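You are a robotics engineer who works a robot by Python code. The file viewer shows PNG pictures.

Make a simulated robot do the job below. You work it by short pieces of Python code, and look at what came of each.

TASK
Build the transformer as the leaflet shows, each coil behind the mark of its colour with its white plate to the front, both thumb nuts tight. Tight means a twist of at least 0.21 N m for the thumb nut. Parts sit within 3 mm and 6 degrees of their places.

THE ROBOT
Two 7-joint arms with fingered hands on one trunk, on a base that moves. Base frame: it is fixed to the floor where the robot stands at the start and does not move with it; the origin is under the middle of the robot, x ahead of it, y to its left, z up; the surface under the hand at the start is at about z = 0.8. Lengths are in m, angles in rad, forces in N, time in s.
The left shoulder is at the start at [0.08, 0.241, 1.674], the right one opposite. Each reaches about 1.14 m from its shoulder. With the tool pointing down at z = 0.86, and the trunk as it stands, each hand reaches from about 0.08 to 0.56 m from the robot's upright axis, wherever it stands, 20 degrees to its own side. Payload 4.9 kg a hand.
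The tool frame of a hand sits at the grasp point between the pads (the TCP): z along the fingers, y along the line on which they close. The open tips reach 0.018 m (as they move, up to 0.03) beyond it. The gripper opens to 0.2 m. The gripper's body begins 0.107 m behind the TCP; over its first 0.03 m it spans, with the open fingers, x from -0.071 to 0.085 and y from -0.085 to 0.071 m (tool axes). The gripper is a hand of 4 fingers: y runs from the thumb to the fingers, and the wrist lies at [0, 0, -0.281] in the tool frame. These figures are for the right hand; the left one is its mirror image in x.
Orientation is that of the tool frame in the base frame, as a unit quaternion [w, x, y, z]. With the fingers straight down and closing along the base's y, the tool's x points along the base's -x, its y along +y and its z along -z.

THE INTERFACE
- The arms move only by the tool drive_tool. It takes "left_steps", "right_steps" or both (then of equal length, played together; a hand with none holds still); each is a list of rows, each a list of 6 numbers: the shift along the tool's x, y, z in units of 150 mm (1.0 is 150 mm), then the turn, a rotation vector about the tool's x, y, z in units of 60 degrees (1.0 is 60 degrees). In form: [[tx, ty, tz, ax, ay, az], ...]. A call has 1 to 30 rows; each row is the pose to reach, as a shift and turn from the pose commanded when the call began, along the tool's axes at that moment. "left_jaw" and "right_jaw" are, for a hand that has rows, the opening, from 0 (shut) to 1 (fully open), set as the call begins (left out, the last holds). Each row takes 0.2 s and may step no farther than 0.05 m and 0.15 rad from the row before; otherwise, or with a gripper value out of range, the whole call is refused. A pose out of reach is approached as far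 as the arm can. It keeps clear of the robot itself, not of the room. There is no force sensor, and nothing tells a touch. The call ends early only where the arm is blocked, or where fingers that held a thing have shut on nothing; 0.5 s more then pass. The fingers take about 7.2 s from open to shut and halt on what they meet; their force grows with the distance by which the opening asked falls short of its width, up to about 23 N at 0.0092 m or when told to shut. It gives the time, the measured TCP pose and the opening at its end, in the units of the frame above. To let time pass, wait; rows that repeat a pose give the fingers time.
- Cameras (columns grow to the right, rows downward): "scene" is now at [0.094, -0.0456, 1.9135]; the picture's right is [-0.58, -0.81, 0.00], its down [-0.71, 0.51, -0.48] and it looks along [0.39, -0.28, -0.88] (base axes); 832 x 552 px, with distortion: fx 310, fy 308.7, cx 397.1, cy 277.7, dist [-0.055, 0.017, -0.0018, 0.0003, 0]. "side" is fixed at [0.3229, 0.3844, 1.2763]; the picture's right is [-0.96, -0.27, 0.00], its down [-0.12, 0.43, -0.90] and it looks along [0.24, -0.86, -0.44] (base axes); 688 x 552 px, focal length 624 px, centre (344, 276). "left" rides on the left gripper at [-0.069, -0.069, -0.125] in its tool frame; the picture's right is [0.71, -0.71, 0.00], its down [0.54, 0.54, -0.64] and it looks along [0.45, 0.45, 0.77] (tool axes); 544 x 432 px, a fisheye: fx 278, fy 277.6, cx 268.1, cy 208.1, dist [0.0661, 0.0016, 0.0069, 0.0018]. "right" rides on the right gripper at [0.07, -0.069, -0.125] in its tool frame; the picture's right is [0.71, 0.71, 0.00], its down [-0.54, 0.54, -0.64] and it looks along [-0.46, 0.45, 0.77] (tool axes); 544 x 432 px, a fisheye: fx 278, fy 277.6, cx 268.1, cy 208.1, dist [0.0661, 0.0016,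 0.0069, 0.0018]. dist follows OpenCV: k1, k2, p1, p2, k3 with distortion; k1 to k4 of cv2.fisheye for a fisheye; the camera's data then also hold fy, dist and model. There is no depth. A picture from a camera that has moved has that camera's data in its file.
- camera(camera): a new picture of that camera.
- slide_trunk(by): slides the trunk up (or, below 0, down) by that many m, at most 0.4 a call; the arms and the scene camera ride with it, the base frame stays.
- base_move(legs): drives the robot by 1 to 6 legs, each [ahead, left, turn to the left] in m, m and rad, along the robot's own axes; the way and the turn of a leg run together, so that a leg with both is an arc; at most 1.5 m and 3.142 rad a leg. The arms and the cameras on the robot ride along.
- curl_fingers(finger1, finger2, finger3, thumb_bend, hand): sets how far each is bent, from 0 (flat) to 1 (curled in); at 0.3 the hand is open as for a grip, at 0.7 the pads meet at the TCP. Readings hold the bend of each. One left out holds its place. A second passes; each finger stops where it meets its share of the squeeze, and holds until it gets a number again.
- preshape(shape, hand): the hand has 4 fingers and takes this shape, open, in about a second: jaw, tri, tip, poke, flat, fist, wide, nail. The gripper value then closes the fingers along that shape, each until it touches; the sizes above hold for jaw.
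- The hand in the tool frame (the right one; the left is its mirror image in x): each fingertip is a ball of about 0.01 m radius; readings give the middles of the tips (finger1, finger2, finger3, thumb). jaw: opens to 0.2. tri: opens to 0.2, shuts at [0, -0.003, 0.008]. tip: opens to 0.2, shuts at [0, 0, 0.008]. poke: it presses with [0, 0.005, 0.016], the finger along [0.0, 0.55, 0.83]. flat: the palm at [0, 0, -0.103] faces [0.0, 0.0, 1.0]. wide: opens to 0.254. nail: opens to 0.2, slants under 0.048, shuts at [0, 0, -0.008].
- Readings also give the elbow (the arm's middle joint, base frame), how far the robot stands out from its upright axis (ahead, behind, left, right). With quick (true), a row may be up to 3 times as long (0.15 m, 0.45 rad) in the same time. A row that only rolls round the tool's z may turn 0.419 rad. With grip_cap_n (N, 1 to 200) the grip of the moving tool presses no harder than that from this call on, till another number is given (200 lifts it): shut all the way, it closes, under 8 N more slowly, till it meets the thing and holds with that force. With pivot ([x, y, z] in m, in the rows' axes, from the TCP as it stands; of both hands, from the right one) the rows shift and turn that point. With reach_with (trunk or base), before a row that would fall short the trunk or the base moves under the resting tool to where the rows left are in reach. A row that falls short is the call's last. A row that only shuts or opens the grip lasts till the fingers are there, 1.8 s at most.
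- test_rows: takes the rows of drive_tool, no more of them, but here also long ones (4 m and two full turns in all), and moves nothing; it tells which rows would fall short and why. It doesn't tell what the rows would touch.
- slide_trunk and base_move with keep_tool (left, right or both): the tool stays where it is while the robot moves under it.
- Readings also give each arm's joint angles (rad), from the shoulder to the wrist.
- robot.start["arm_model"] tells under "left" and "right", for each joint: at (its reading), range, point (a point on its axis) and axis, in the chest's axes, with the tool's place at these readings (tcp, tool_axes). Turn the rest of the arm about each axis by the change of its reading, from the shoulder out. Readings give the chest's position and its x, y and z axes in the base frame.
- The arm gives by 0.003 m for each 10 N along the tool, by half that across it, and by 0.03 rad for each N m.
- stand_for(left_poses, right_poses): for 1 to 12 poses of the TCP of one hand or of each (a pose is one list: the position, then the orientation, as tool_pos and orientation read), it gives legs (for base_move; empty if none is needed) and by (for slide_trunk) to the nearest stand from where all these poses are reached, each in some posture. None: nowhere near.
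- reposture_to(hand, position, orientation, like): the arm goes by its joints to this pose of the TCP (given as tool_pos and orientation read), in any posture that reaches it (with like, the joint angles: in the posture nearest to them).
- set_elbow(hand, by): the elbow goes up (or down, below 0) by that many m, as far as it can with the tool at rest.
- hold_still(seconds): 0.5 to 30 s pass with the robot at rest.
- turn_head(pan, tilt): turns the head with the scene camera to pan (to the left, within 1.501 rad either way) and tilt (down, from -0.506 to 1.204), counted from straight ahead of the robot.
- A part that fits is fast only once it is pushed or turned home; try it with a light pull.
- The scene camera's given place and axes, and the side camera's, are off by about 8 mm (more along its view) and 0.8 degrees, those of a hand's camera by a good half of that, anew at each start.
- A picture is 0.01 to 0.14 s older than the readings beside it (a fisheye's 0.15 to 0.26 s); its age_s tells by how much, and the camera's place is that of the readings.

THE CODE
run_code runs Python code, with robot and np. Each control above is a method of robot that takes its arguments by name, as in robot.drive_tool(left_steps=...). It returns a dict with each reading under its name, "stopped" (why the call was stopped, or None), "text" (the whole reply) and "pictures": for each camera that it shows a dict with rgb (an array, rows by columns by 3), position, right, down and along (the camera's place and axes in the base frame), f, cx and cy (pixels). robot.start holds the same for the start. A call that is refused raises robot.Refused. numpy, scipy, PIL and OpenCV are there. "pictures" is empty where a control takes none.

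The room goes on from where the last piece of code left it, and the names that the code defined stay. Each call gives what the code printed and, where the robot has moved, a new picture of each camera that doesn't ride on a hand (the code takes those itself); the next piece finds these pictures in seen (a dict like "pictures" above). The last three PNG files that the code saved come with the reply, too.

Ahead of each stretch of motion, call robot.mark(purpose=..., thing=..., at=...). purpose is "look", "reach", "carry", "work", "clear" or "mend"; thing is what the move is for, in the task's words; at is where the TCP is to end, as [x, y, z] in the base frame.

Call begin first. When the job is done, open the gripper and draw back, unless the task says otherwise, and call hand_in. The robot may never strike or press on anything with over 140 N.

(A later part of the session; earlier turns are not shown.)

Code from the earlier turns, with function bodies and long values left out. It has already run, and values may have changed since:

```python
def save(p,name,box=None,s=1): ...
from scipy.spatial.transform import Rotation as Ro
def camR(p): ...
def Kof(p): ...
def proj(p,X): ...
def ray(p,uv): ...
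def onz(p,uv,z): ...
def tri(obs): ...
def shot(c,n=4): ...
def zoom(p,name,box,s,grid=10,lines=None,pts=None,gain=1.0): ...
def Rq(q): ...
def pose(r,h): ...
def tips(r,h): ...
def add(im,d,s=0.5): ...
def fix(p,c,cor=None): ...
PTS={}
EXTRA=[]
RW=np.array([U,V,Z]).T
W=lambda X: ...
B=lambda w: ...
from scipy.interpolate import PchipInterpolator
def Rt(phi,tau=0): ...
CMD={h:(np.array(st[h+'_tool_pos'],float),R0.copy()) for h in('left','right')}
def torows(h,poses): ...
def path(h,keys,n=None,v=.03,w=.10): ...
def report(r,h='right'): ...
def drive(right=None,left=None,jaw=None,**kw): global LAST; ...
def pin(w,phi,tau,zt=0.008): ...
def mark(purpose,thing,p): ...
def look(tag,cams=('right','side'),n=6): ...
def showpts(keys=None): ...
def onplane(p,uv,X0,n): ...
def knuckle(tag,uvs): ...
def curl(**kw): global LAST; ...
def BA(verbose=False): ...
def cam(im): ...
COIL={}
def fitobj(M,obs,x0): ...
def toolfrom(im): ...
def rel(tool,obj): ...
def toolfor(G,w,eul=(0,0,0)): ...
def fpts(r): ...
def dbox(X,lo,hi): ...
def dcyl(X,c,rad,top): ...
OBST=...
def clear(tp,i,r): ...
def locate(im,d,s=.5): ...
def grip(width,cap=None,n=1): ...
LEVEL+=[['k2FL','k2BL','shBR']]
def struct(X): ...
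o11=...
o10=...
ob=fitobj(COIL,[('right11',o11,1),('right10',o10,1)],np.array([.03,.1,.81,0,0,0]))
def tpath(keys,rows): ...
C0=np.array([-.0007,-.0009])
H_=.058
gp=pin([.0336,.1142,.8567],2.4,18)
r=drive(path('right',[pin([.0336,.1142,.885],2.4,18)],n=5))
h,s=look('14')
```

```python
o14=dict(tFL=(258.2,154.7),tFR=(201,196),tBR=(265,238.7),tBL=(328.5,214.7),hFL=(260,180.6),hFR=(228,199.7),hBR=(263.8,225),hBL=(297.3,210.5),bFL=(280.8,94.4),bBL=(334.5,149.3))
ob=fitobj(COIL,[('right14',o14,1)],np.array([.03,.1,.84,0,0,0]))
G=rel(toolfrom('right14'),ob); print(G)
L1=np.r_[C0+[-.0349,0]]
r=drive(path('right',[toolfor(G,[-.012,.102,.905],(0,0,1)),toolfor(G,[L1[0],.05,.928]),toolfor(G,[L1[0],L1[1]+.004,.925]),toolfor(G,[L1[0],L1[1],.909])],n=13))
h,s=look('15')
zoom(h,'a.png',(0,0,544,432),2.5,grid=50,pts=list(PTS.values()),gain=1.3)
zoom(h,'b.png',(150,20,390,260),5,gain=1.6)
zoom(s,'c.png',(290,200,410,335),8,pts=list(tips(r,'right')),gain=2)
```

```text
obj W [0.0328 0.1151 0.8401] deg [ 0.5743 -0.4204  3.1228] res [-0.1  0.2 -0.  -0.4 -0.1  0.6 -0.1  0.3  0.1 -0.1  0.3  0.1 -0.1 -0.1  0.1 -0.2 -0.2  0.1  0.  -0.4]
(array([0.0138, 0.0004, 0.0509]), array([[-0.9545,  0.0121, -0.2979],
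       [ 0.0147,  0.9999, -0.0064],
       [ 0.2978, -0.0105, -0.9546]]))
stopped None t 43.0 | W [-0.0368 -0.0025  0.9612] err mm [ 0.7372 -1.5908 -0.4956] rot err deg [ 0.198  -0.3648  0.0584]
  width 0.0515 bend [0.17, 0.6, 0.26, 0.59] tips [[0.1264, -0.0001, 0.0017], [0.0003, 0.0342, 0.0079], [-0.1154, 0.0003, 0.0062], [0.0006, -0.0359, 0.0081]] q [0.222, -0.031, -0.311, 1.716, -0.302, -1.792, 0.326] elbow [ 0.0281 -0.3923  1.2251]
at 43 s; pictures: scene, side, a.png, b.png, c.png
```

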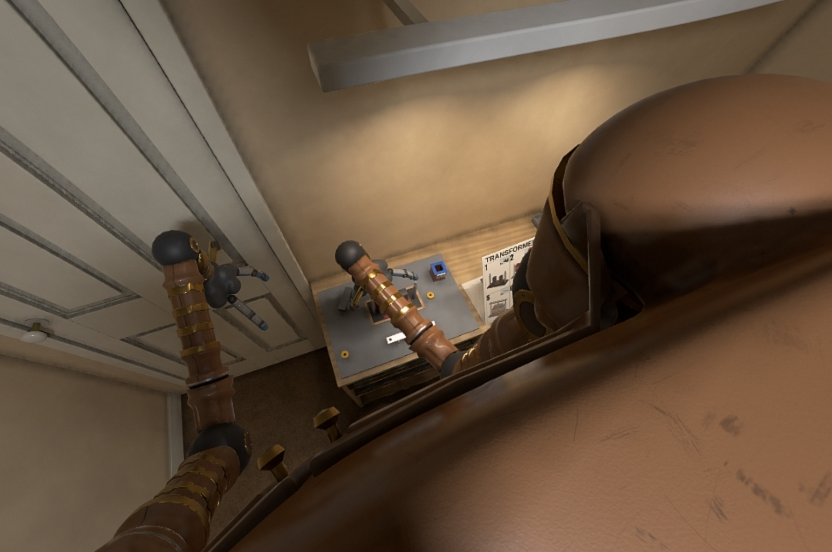

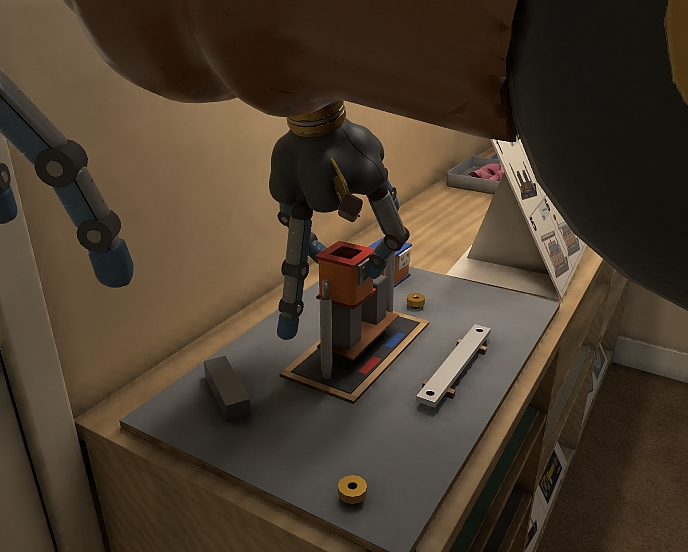

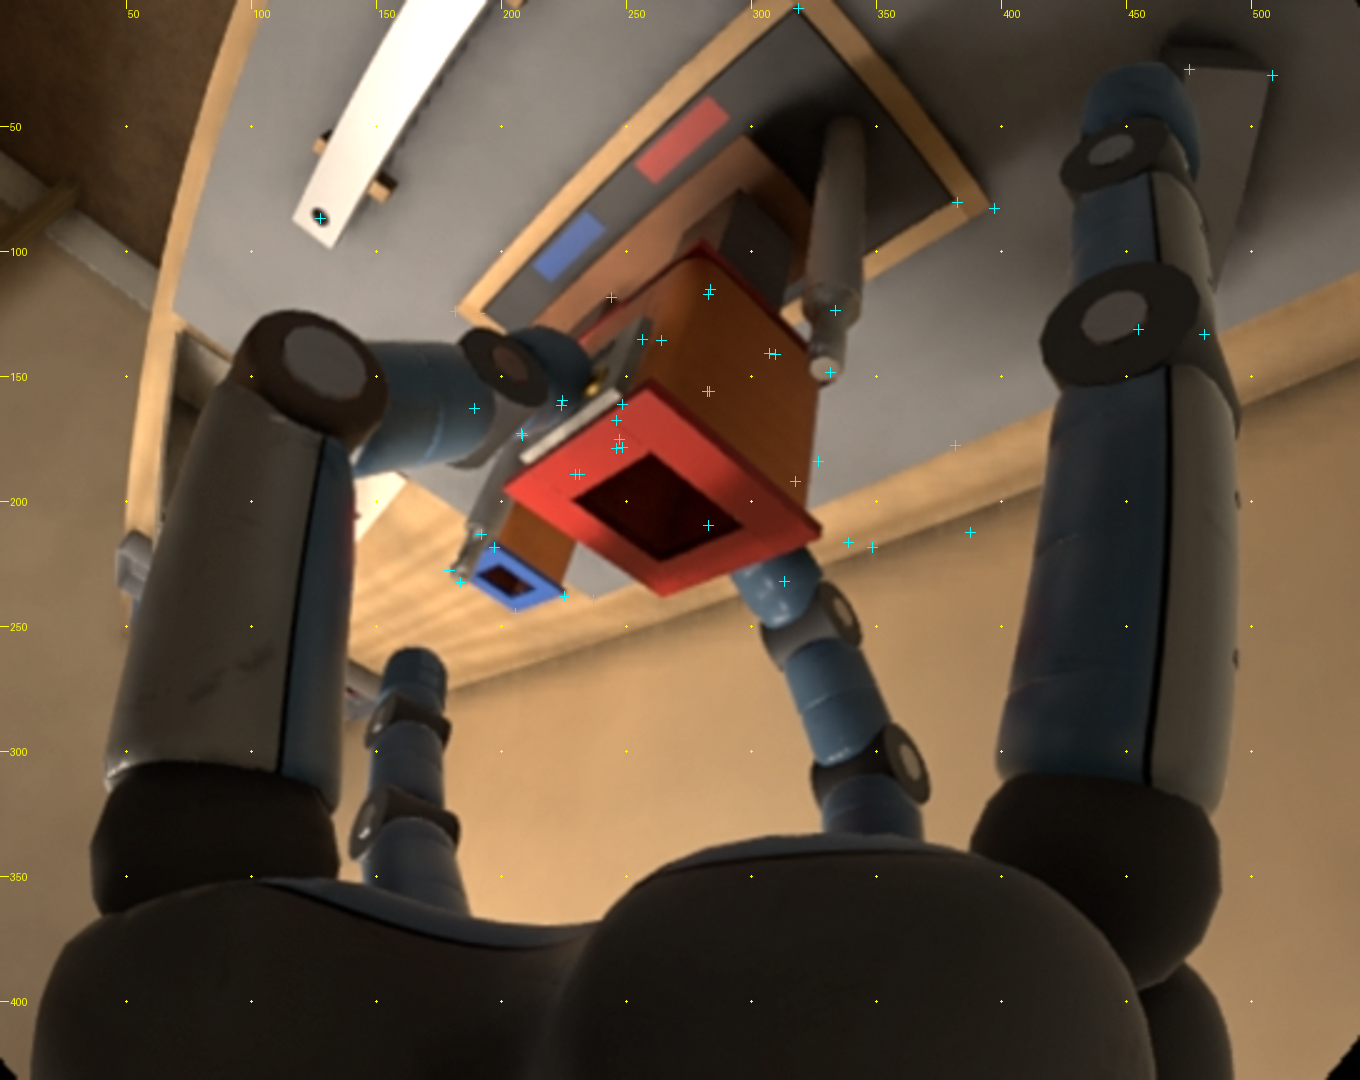

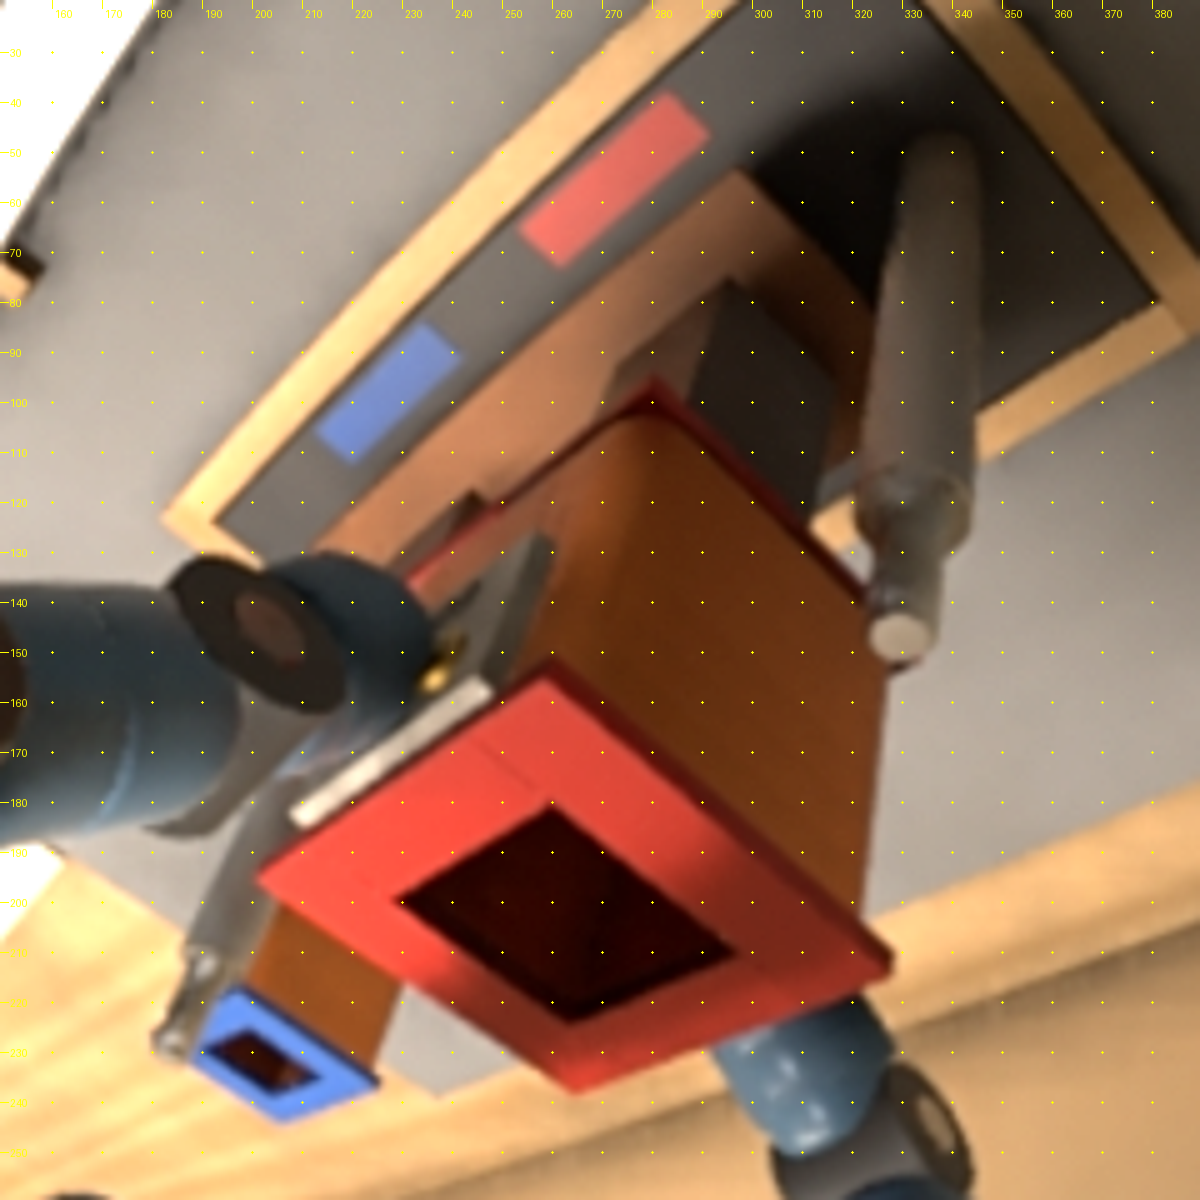

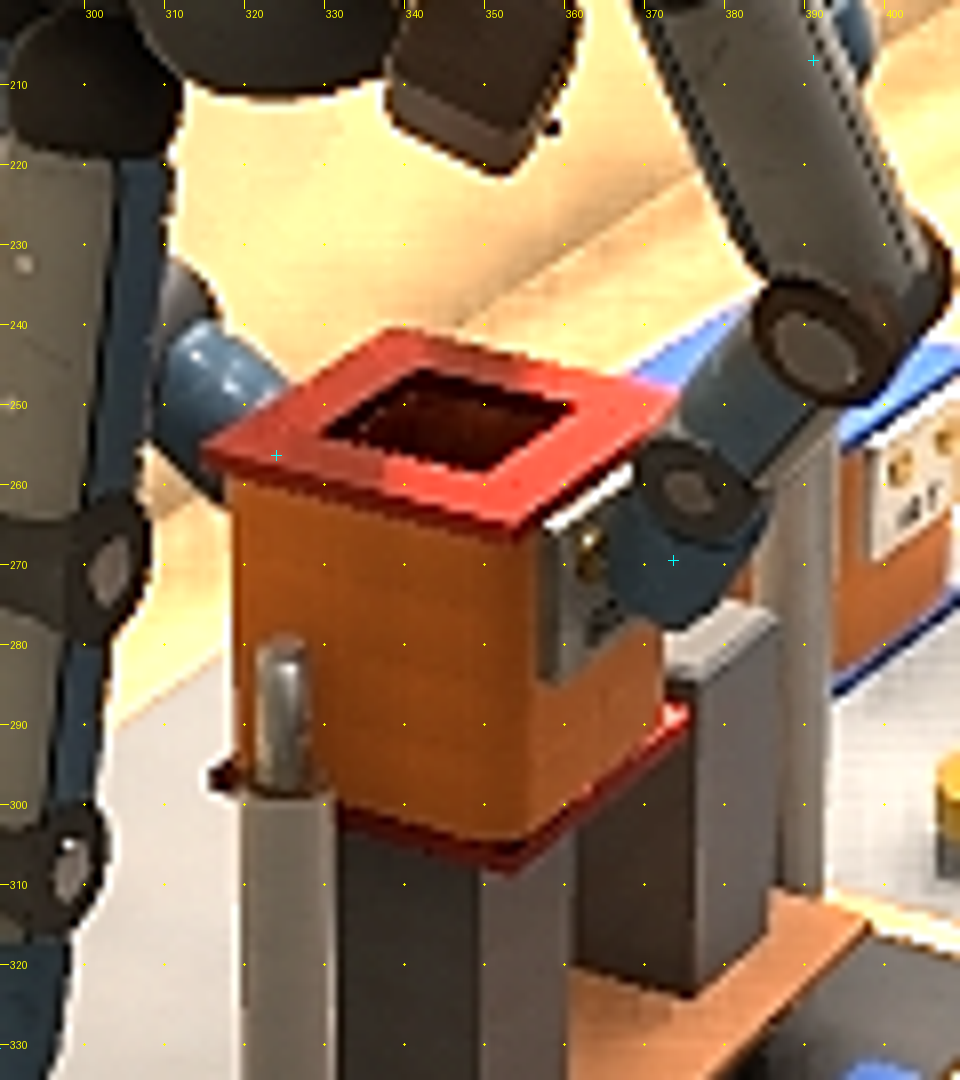

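```python
PTS['k1FL']=B([C0[0]-.0349-.0137,C0[1]-.0137,.843]); LEVEL[-1].append('k1FL'); add('side0',dict(k1FL=(349,348.5),k2FL=(376,324.2)))
locate('right15',dict(oFR=(181.3,123.5),iFR=(192.3,124),k2FL=(244,117.3),k1FL=(295.5,74.8),iBL=(381.7,79.7),pL=(329.6,146.8),pR=(183.8,229.3),mBR=(237,239),bBR=(206,244.6),bBL=(224.7,237.3),hR=(127.6,86)))
o15=dict(tFL=(258.4,154.8),tFR=(200.7,195.8),tBR=(264.7,238.7),tBL=(328.3,214.7),hFL=(260,180.6),hFR=(228,199.7),hBR=(263.6,225),hBL=(297,210.5),bFL=(280.5,94.5))
s15=dict(tFL=(353.3,264.8),tBL=(314.3,255.3),tBR=(338,240.2),hFL=(350,258.7),hBL=(329.3,253.7),hBR=(341.8,245.3),hFR=(362.3,250),bFL=(353.3,309.5),bBL=(315.6,298.3),bFR=(376,291))
ob=fitobj(COIL,[('right15',o15,1)],np.array([-.03,0,.9,0,0,0]))
ob=fitobj(COIL,[('side15',s15,1)],np.array([-.03,0,.9,0,0,0]))
ob=fitobj(COIL,[('right15',o15,1),('side15',s15,1)],np.array([-.03,0,.9,0,0,0]))
print(L1, W(toolfrom('right15')[0]),W(CMD['right'][0]), proj(cam('side15'),cam('right15')['position']))
```

```text
jit [ 0.5731  0.9572 -0.6155 -0.4035 -0.6282 -0.5789] res [ 0.5 -0.2 -0.9  0.  -0.   0.1 -0.2  0.3  0.  -0.2  0.9 -0.1 -0.5  1.7 -0.2 -0.3 -0.4 -0.5  0.5 -0.2  0.   0.2]
obj W [-0.0347 -0.0005  0.9091] deg [-0.1274 -0.3583 -0.1338] res [-0.2  0.2  0.  -0.2 -0.1  0.4 -0.1  0.2  0.1 -0.1  0.2  0.  -0.1 -0.2  0.3 -0.3 -0.2 -0.1]
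obj W [-0.0349 -0.0004  0.9092] deg [-0.6855 -0.1109 -0.5789] res [ 0.2  0.1  0.  -0.1  0.4 -0.3 -0.2  0.  -0.4 -0.1 -0.1  0.  -0.1  0.1  0.3 -0.2  0.1  0.1 -0.3  0.2]
obj W [-0.0349 -0.0005  0.9092] deg [-0.2276 -0.2804 -0.202 ] res [ 0.   0.4  0.1 -0.2 -0.   0.4  0.1  0.4  0.3  0.1  0.3  0.1 -0.  -0.2  0.4 -0.2 -0.  -0.2  0.8  0.4  0.4 -0.1  0.6 -0.4  0.2  0.2 -0.1  0.   0.1
  0.   0.2  0.2  0.6 -0.   0.3  0.1 -0.3  0.2]
[-0.0356 -0.0009] [-0.0371 -0.0003  0.9619] [-0.0376 -0.0009  0.9617] [[349.6839 216.3247]]
at 43 s; pictures: none, as the robot has not moved
```

```python
def shifted(tp,d): return (tp[0]+RW@np.array(d,float),tp[1])
def pivot(tp,dtau,pt=(0,0,.008)):
    R=tp[1]@Ro.from_euler('y',-dtau,degrees=True).as_matrix(); return (tp[0]+tp[1]@np.array(pt)-R@np.array(pt),R)
def fpts(r):
    rs=[.01,.025,.048,.082,.11,.1264,.145]
    I=lambda a:np.interp(r,rs,a)
    K=np.array([[.05,-.12],[I([.055,.066,.078,.0905,.091,.093,.096]),I([-.052,-.053,-.055,-.0616,-.062,-.063,-.064])],[I([.032,.046,.066,.091,.104,.112,.122]),I([-.012,-.013,-.015,-.02,-.022,-.024,-.03])],[r,I([.008]*5+[.0017,-.012])]]); rad=[.013,.012,.0105,.01]
    return np.concatenate([np.linspace(K[i],K[i+1],8) for i in range(3)]),np.concatenate([np.linspace(rad[i],rad[i+1],8) for i in range(3)])
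OBST['mat']=lambda X:X[:,2]-.8115
base=shifted(CMD['right'],[-.0006,-.0004,0]); zb=.9092
for z,dt in((.89,0),(.884,0),(.88,0),(.88,4),(.872,6),(.872,9),(.86,11),(.86,13),(.85,13),(.843,12),(.843,13),(.843,14)):
    tp=pivot(shifted(base,[0,0,z-zb]),dt); print(z,dt,clear(tp,0,.1264),clear(tp,2,.1154))
r=drive(tpath([shifted(base,[0,0,-.002]),shifted(base,[0,0,.884-zb])],[2,8]))
h,s=look('16')
zoom(h,'b.png',(150,20,390,260),5,gain=1.6)
zoom(s,'c.png',(290,200,420,350),7,pts=list(tips(r,'right')),gain=2)
```

```text
0.89 0 {} {'postR': 12.3}
0.884 0 {} {'postR': 6.5}
0.88 0 {} {'postR': 2.7}
0.88 4 {} {'postR': 10.7}
0.872 6 {} {'postR': 7.4}
0.872 9 {} {'postR': 13.5}
0.86 11 {'mat': 28.9} {'postR': 7.9}
0.86 13 {'mat': 25.0} {'postR': 11.7}
0.85 13 {'mat': 15.0} {'postR': 6.1}
0.843 12 {'mat': 9.9} {'postR': 4.1}
0.843 13 {'mat': 8.0} {'postR': 5.1}
0.843 14 {'mat': 6.0} {'postR': 6.2}
stopped None t 45.0 | W [-0.0384 -0.0015  0.9354] err mm [-0.1954 -0.1655 -1.0956] rot err deg [0.2023 0.2257 0.0792]
  width 0.0515 bend [0.17, 0.6, 0.26, 0.59] tips [[0.1264, -0.0001, 0.0017], [0.0003, 0.0342, 0.0079], [-0.1154, 0.0003, 0.0062], [0.0006, -0.0359, 0.0081]] q [0.222, -0.033, -0.307, 1.658, -0.291, -1.731, 0.342] elbow [ 0.0281 -0.3923  1.2251]
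at 45 s; pictures: scene, side, b.png, c.png
```

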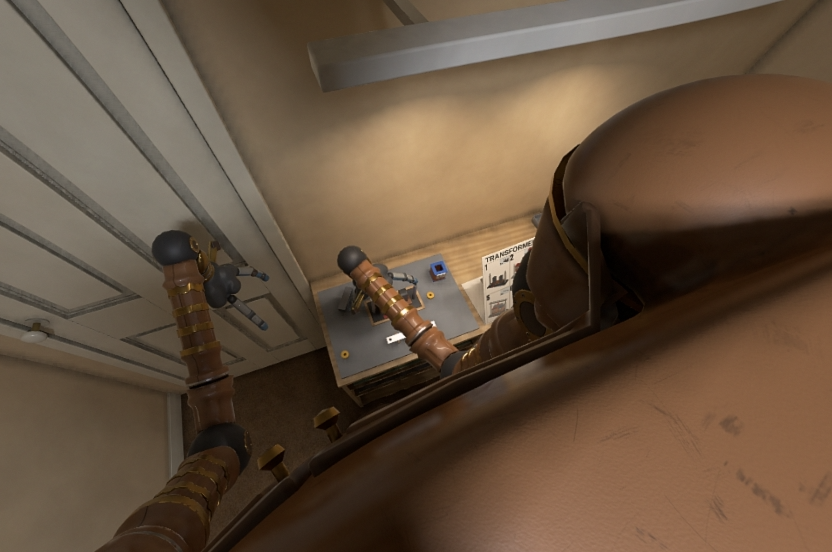

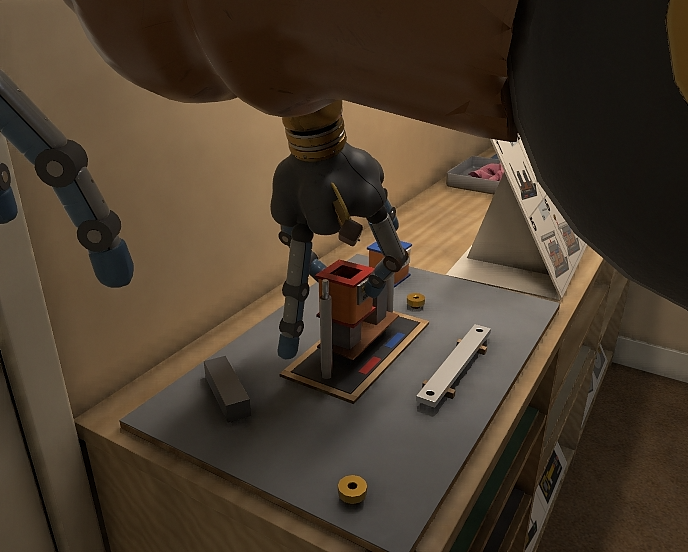

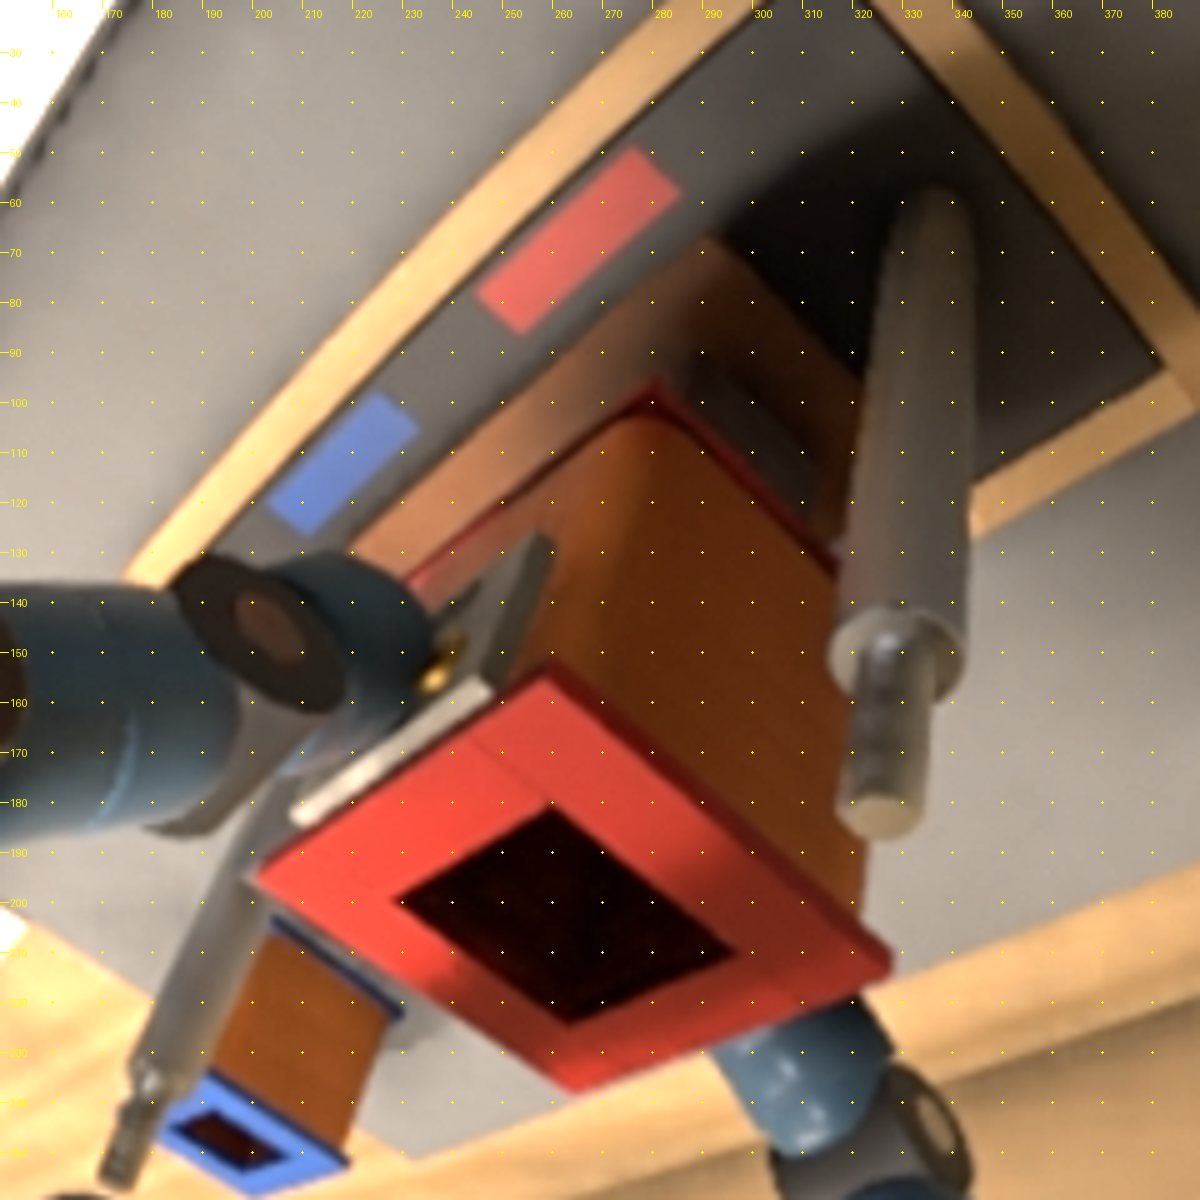

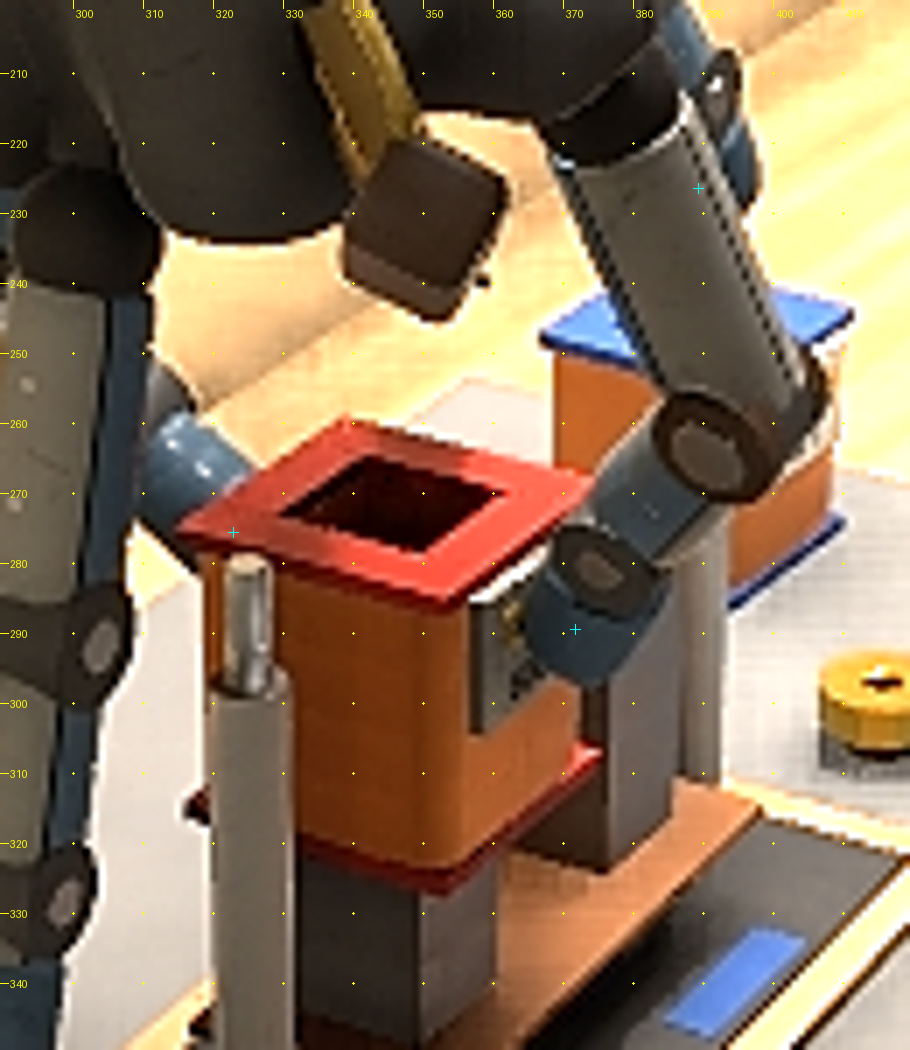

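```python
kp=lambda z,dt:pivot(shifted(base,[0,0,z-zb]),dt)
r=drive(tpath([kp(.879,1.5),kp(.866,8)],[3,8]))
h,s=look('17')
zoom(h,'b.png',(130,20,400,290),4,gain=1.6,pts=[PTS[k] for k in('pL','pR','iBL')])
zoom(s,'c.png',(270,200,430,400),6,pts=list(tips(r,'right'))+[PTS[k] for k in('pL','pR','iBL')],gain=2)
```

```text
stopped None t 47.6 | W [-0.0397 -0.0013  0.9176] err mm [-0.4461 -0.0197 -0.4895] rot err deg [ 0.1102  0.2996 -0.0022]
  width 0.0516 bend [0.17, 0.6, 0.26, 0.59] tips [[0.1264, -0.0001, 0.0017], [0.0003, 0.0342, 0.0079], [-0.1154, 0.0003, 0.0062], [0.0006, -0.0359, 0.0081]] q [0.175, 0.01, -0.351, 1.532, -0.389, -1.737, 0.435] elbow [ 0.0228 -0.3702  1.2274]
at 48 s; pictures: scene, side, b.png, c.png
```

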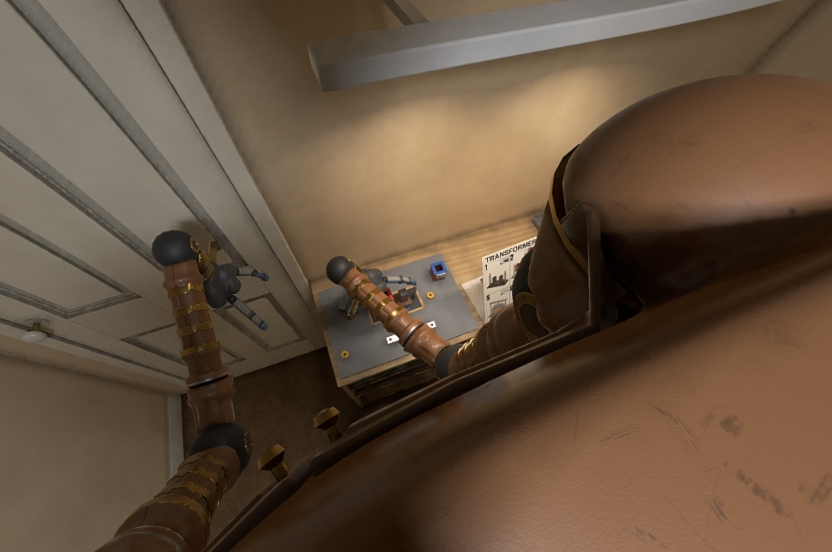

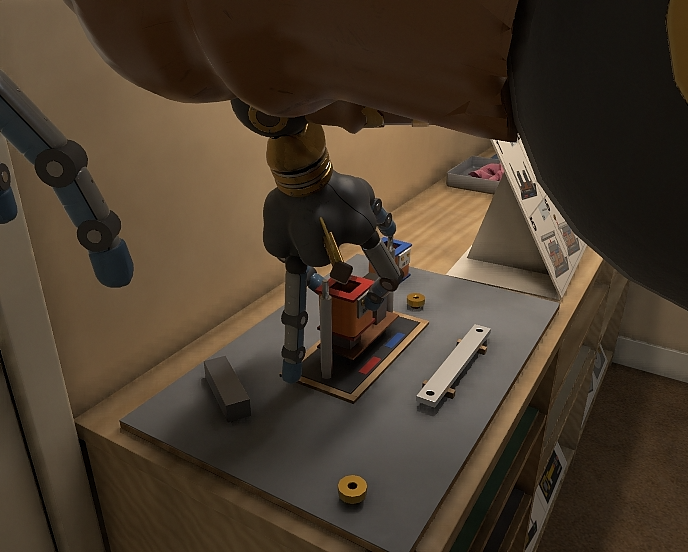

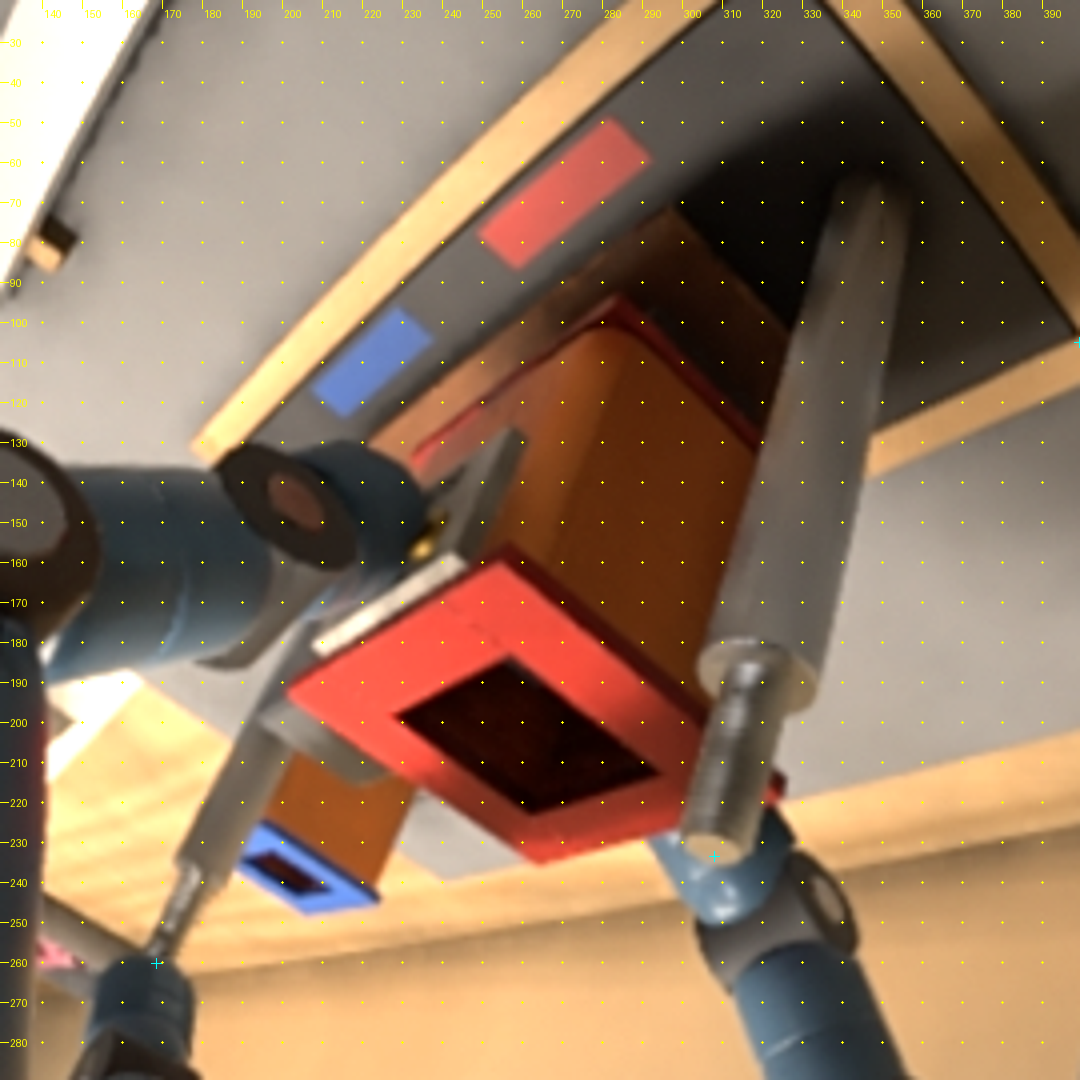

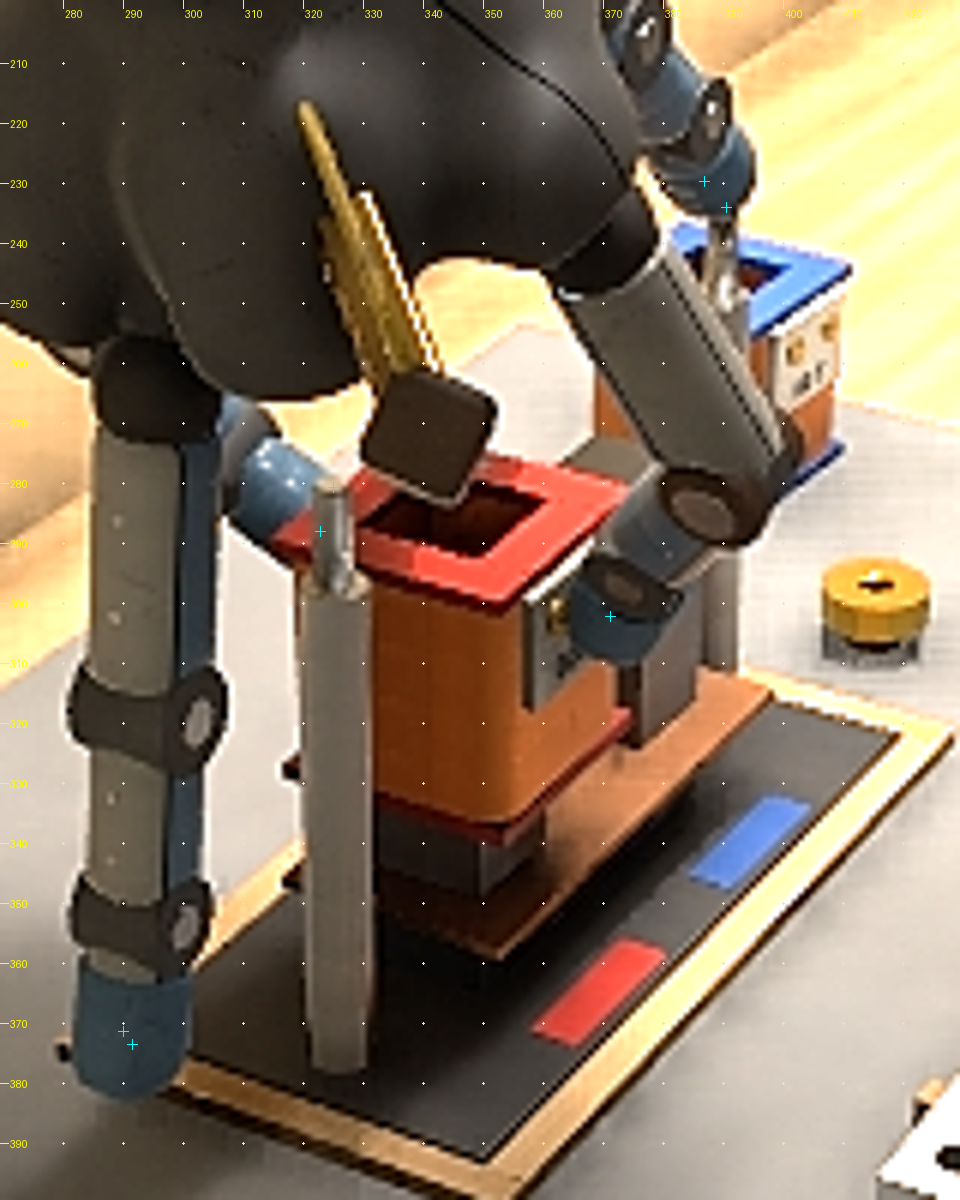

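```python
r=drive(tpath([kp(.859,12.5),kp(.843,14)],[3,8]))
h,s=look('18')
zoom(h,'b.png',(130,40,400,320),4,gain=1.6,pts=[PTS[k] for k in('pL','pR','iBL')])
def coilwire(w,eul=(0,0,0)):
    R=RW@Ro.from_euler('xyz',eul,degrees=True).as_matrix(); t=B(w); Q=lambda k:R@COIL[k]+t
    return [[Q(a+n) for n in('FL','FR','BR','BL','FL')] for a in 'th']+[[Q('b'+n) for n in('BL','FL','FR')]]
zoom(s,'c.png',(270,210,430,410),6,lines=coilwire([*L1,.843]),gain=2)
```

```text
stopped None t 49.3 | W [-0.0399  0.      0.8933] err mm [ 0.0104  1.3473 -1.3921] rot err deg [0.0035 0.4478 0.0694]
  width 0.0516 bend [0.17, 0.6, 0.26, 0.59] tips [[0.1264, -0.0001, 0.0017], [0.0003, 0.0342, 0.0079], [-0.1154, 0.0003, 0.0062], [0.0006, -0.0359, 0.0081]] q [0.136, 0.059, -0.382, 1.393, -0.442, -1.724, 0.522] elbow [ 0.0153 -0.3509  1.229 ]
at 49 s; pictures: scene, side, b.png, c.png
```

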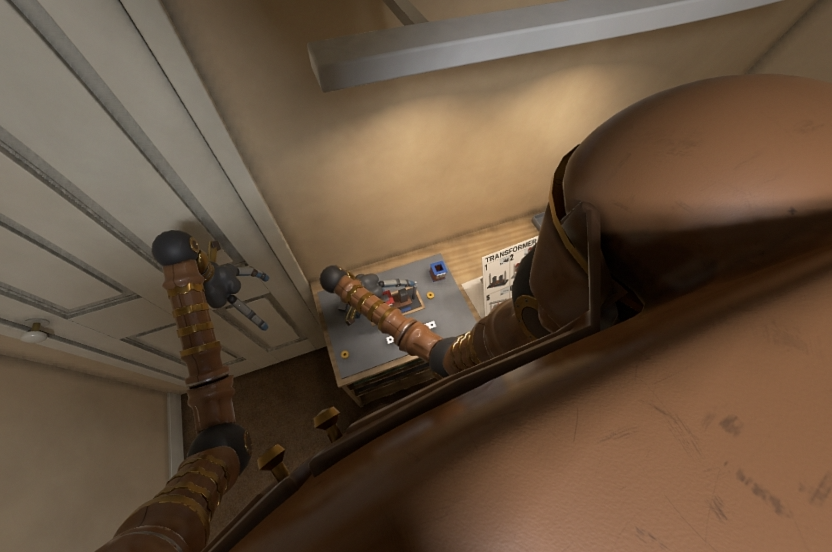

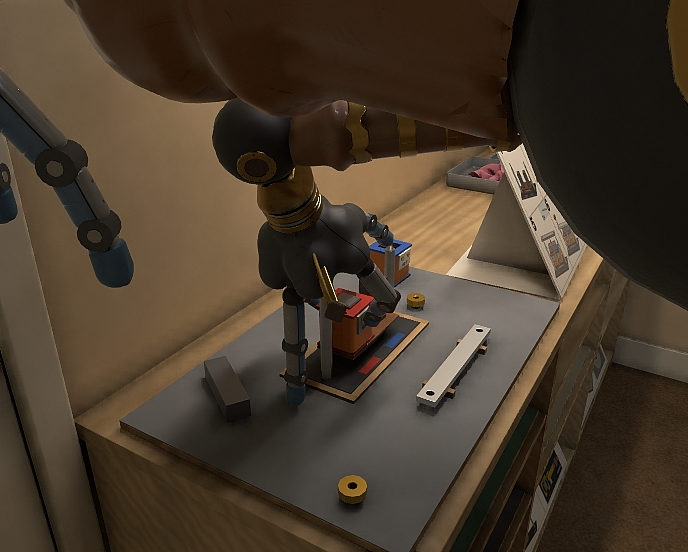

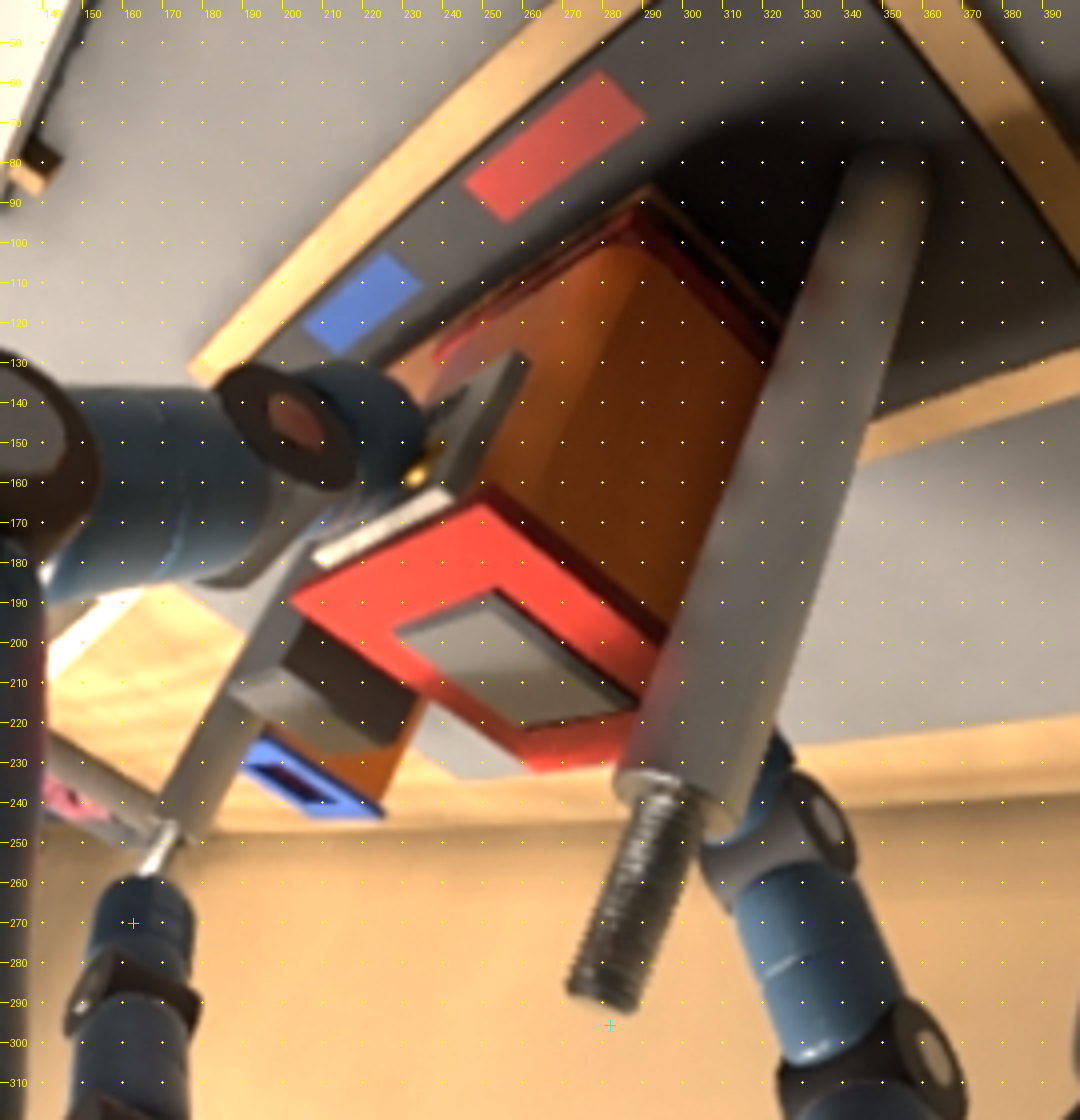

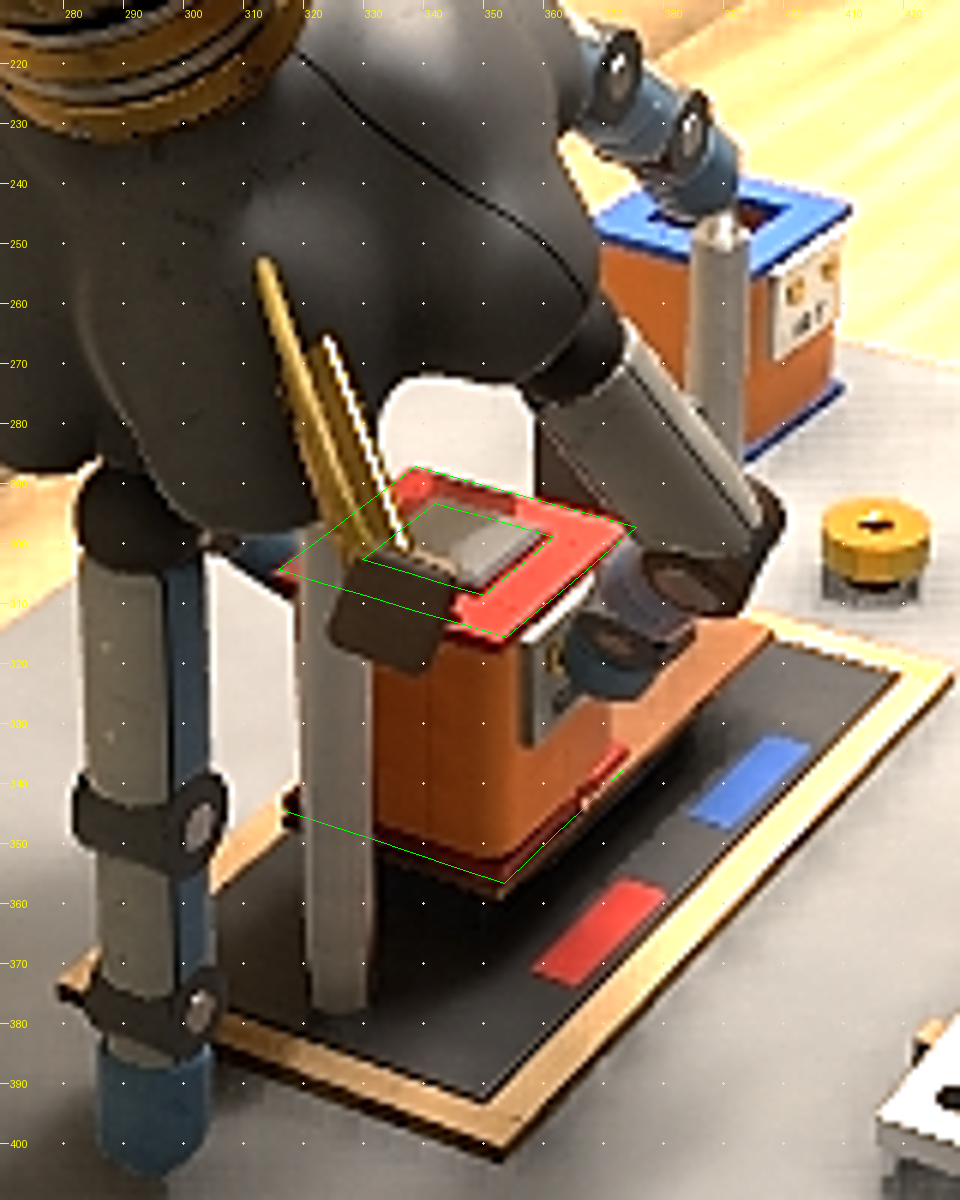

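```python
mark('clear','red coil',pin([L1[0],L1[1],.96],0,20))
r=grip(.072)
if r['right_width']>.065:
    bc=W(np.mean([PTS[k] for k in('bBL','bBR','bFL','bFR')],0)); print(bc)
    mark('reach','blue coil',pin([bc[0],bc[1],.8567],-3.3,-22))
    r=drive(path('right',[pin([L1[0]-.002,L1[1],.935],0,29),pin([-.015,.004,.99],0,14),pin([.12,.052,.99],-2,-8),pin([bc[0]-.005,bc[1],.93],-3.3,-21),pin([bc[0],bc[1],.895],-3.3,-22)],n=22))
h,s=look('19')
zoom(h,'a.png',(0,0,544,432),2.5,grid=50,pts=list(PTS.values()),gain=1.2)
zoom(h,'b.png',(170,40,370,240),5,gain=1.5)
zoom(s,'c.png',(290,200,470,380),6,lines=coilwire([*L1,.843]),gain=1.7)
```

```text
stopped None t 51.0 | W [-0.0402 -0.0002  0.8928] err mm [-0.2247  1.0739 -1.8921] rot err deg [0.1784 0.3131 0.1194]
  width 0.0704 bend [0.0, 0.56, 0.0, 0.56] tips [[0.1416, 0.0002, -0.0101], [-0.0004, 0.0454, 0.0085], [-0.1449, 0.0001, -0.0122], [0.0006, -0.0464, 0.0077]] q [0.134, 0.059, -0.382, 1.391, -0.442, -1.723, 0.524] elbow [ 0.0153 -0.3509  1.229 ]
[0.2113 0.065  0.8697]
stopped None t 56.5 | W [0.2152 0.0652 0.9024] err mm [ 0.9214  0.4125 -0.0175] rot err deg [ 0.0957 -0.0938  0.1616]
  width 0.0704 bend [0.0, 0.56, 0.0, 0.56] tips [[0.1453, 0.0001, -0.0117], [-0.0004, 0.0454, 0.0085], [-0.1467, 0.0, -0.0139], [0.0006, -0.0464, 0.0077]] q [0.742, 0.225, 0.086, 1.246, 0.318, -1.651, -0.501] elbow [ 0.1061 -0.2949  1.2476]
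at 57 s; pictures: scene, side, a.png, b.png, c.png
```

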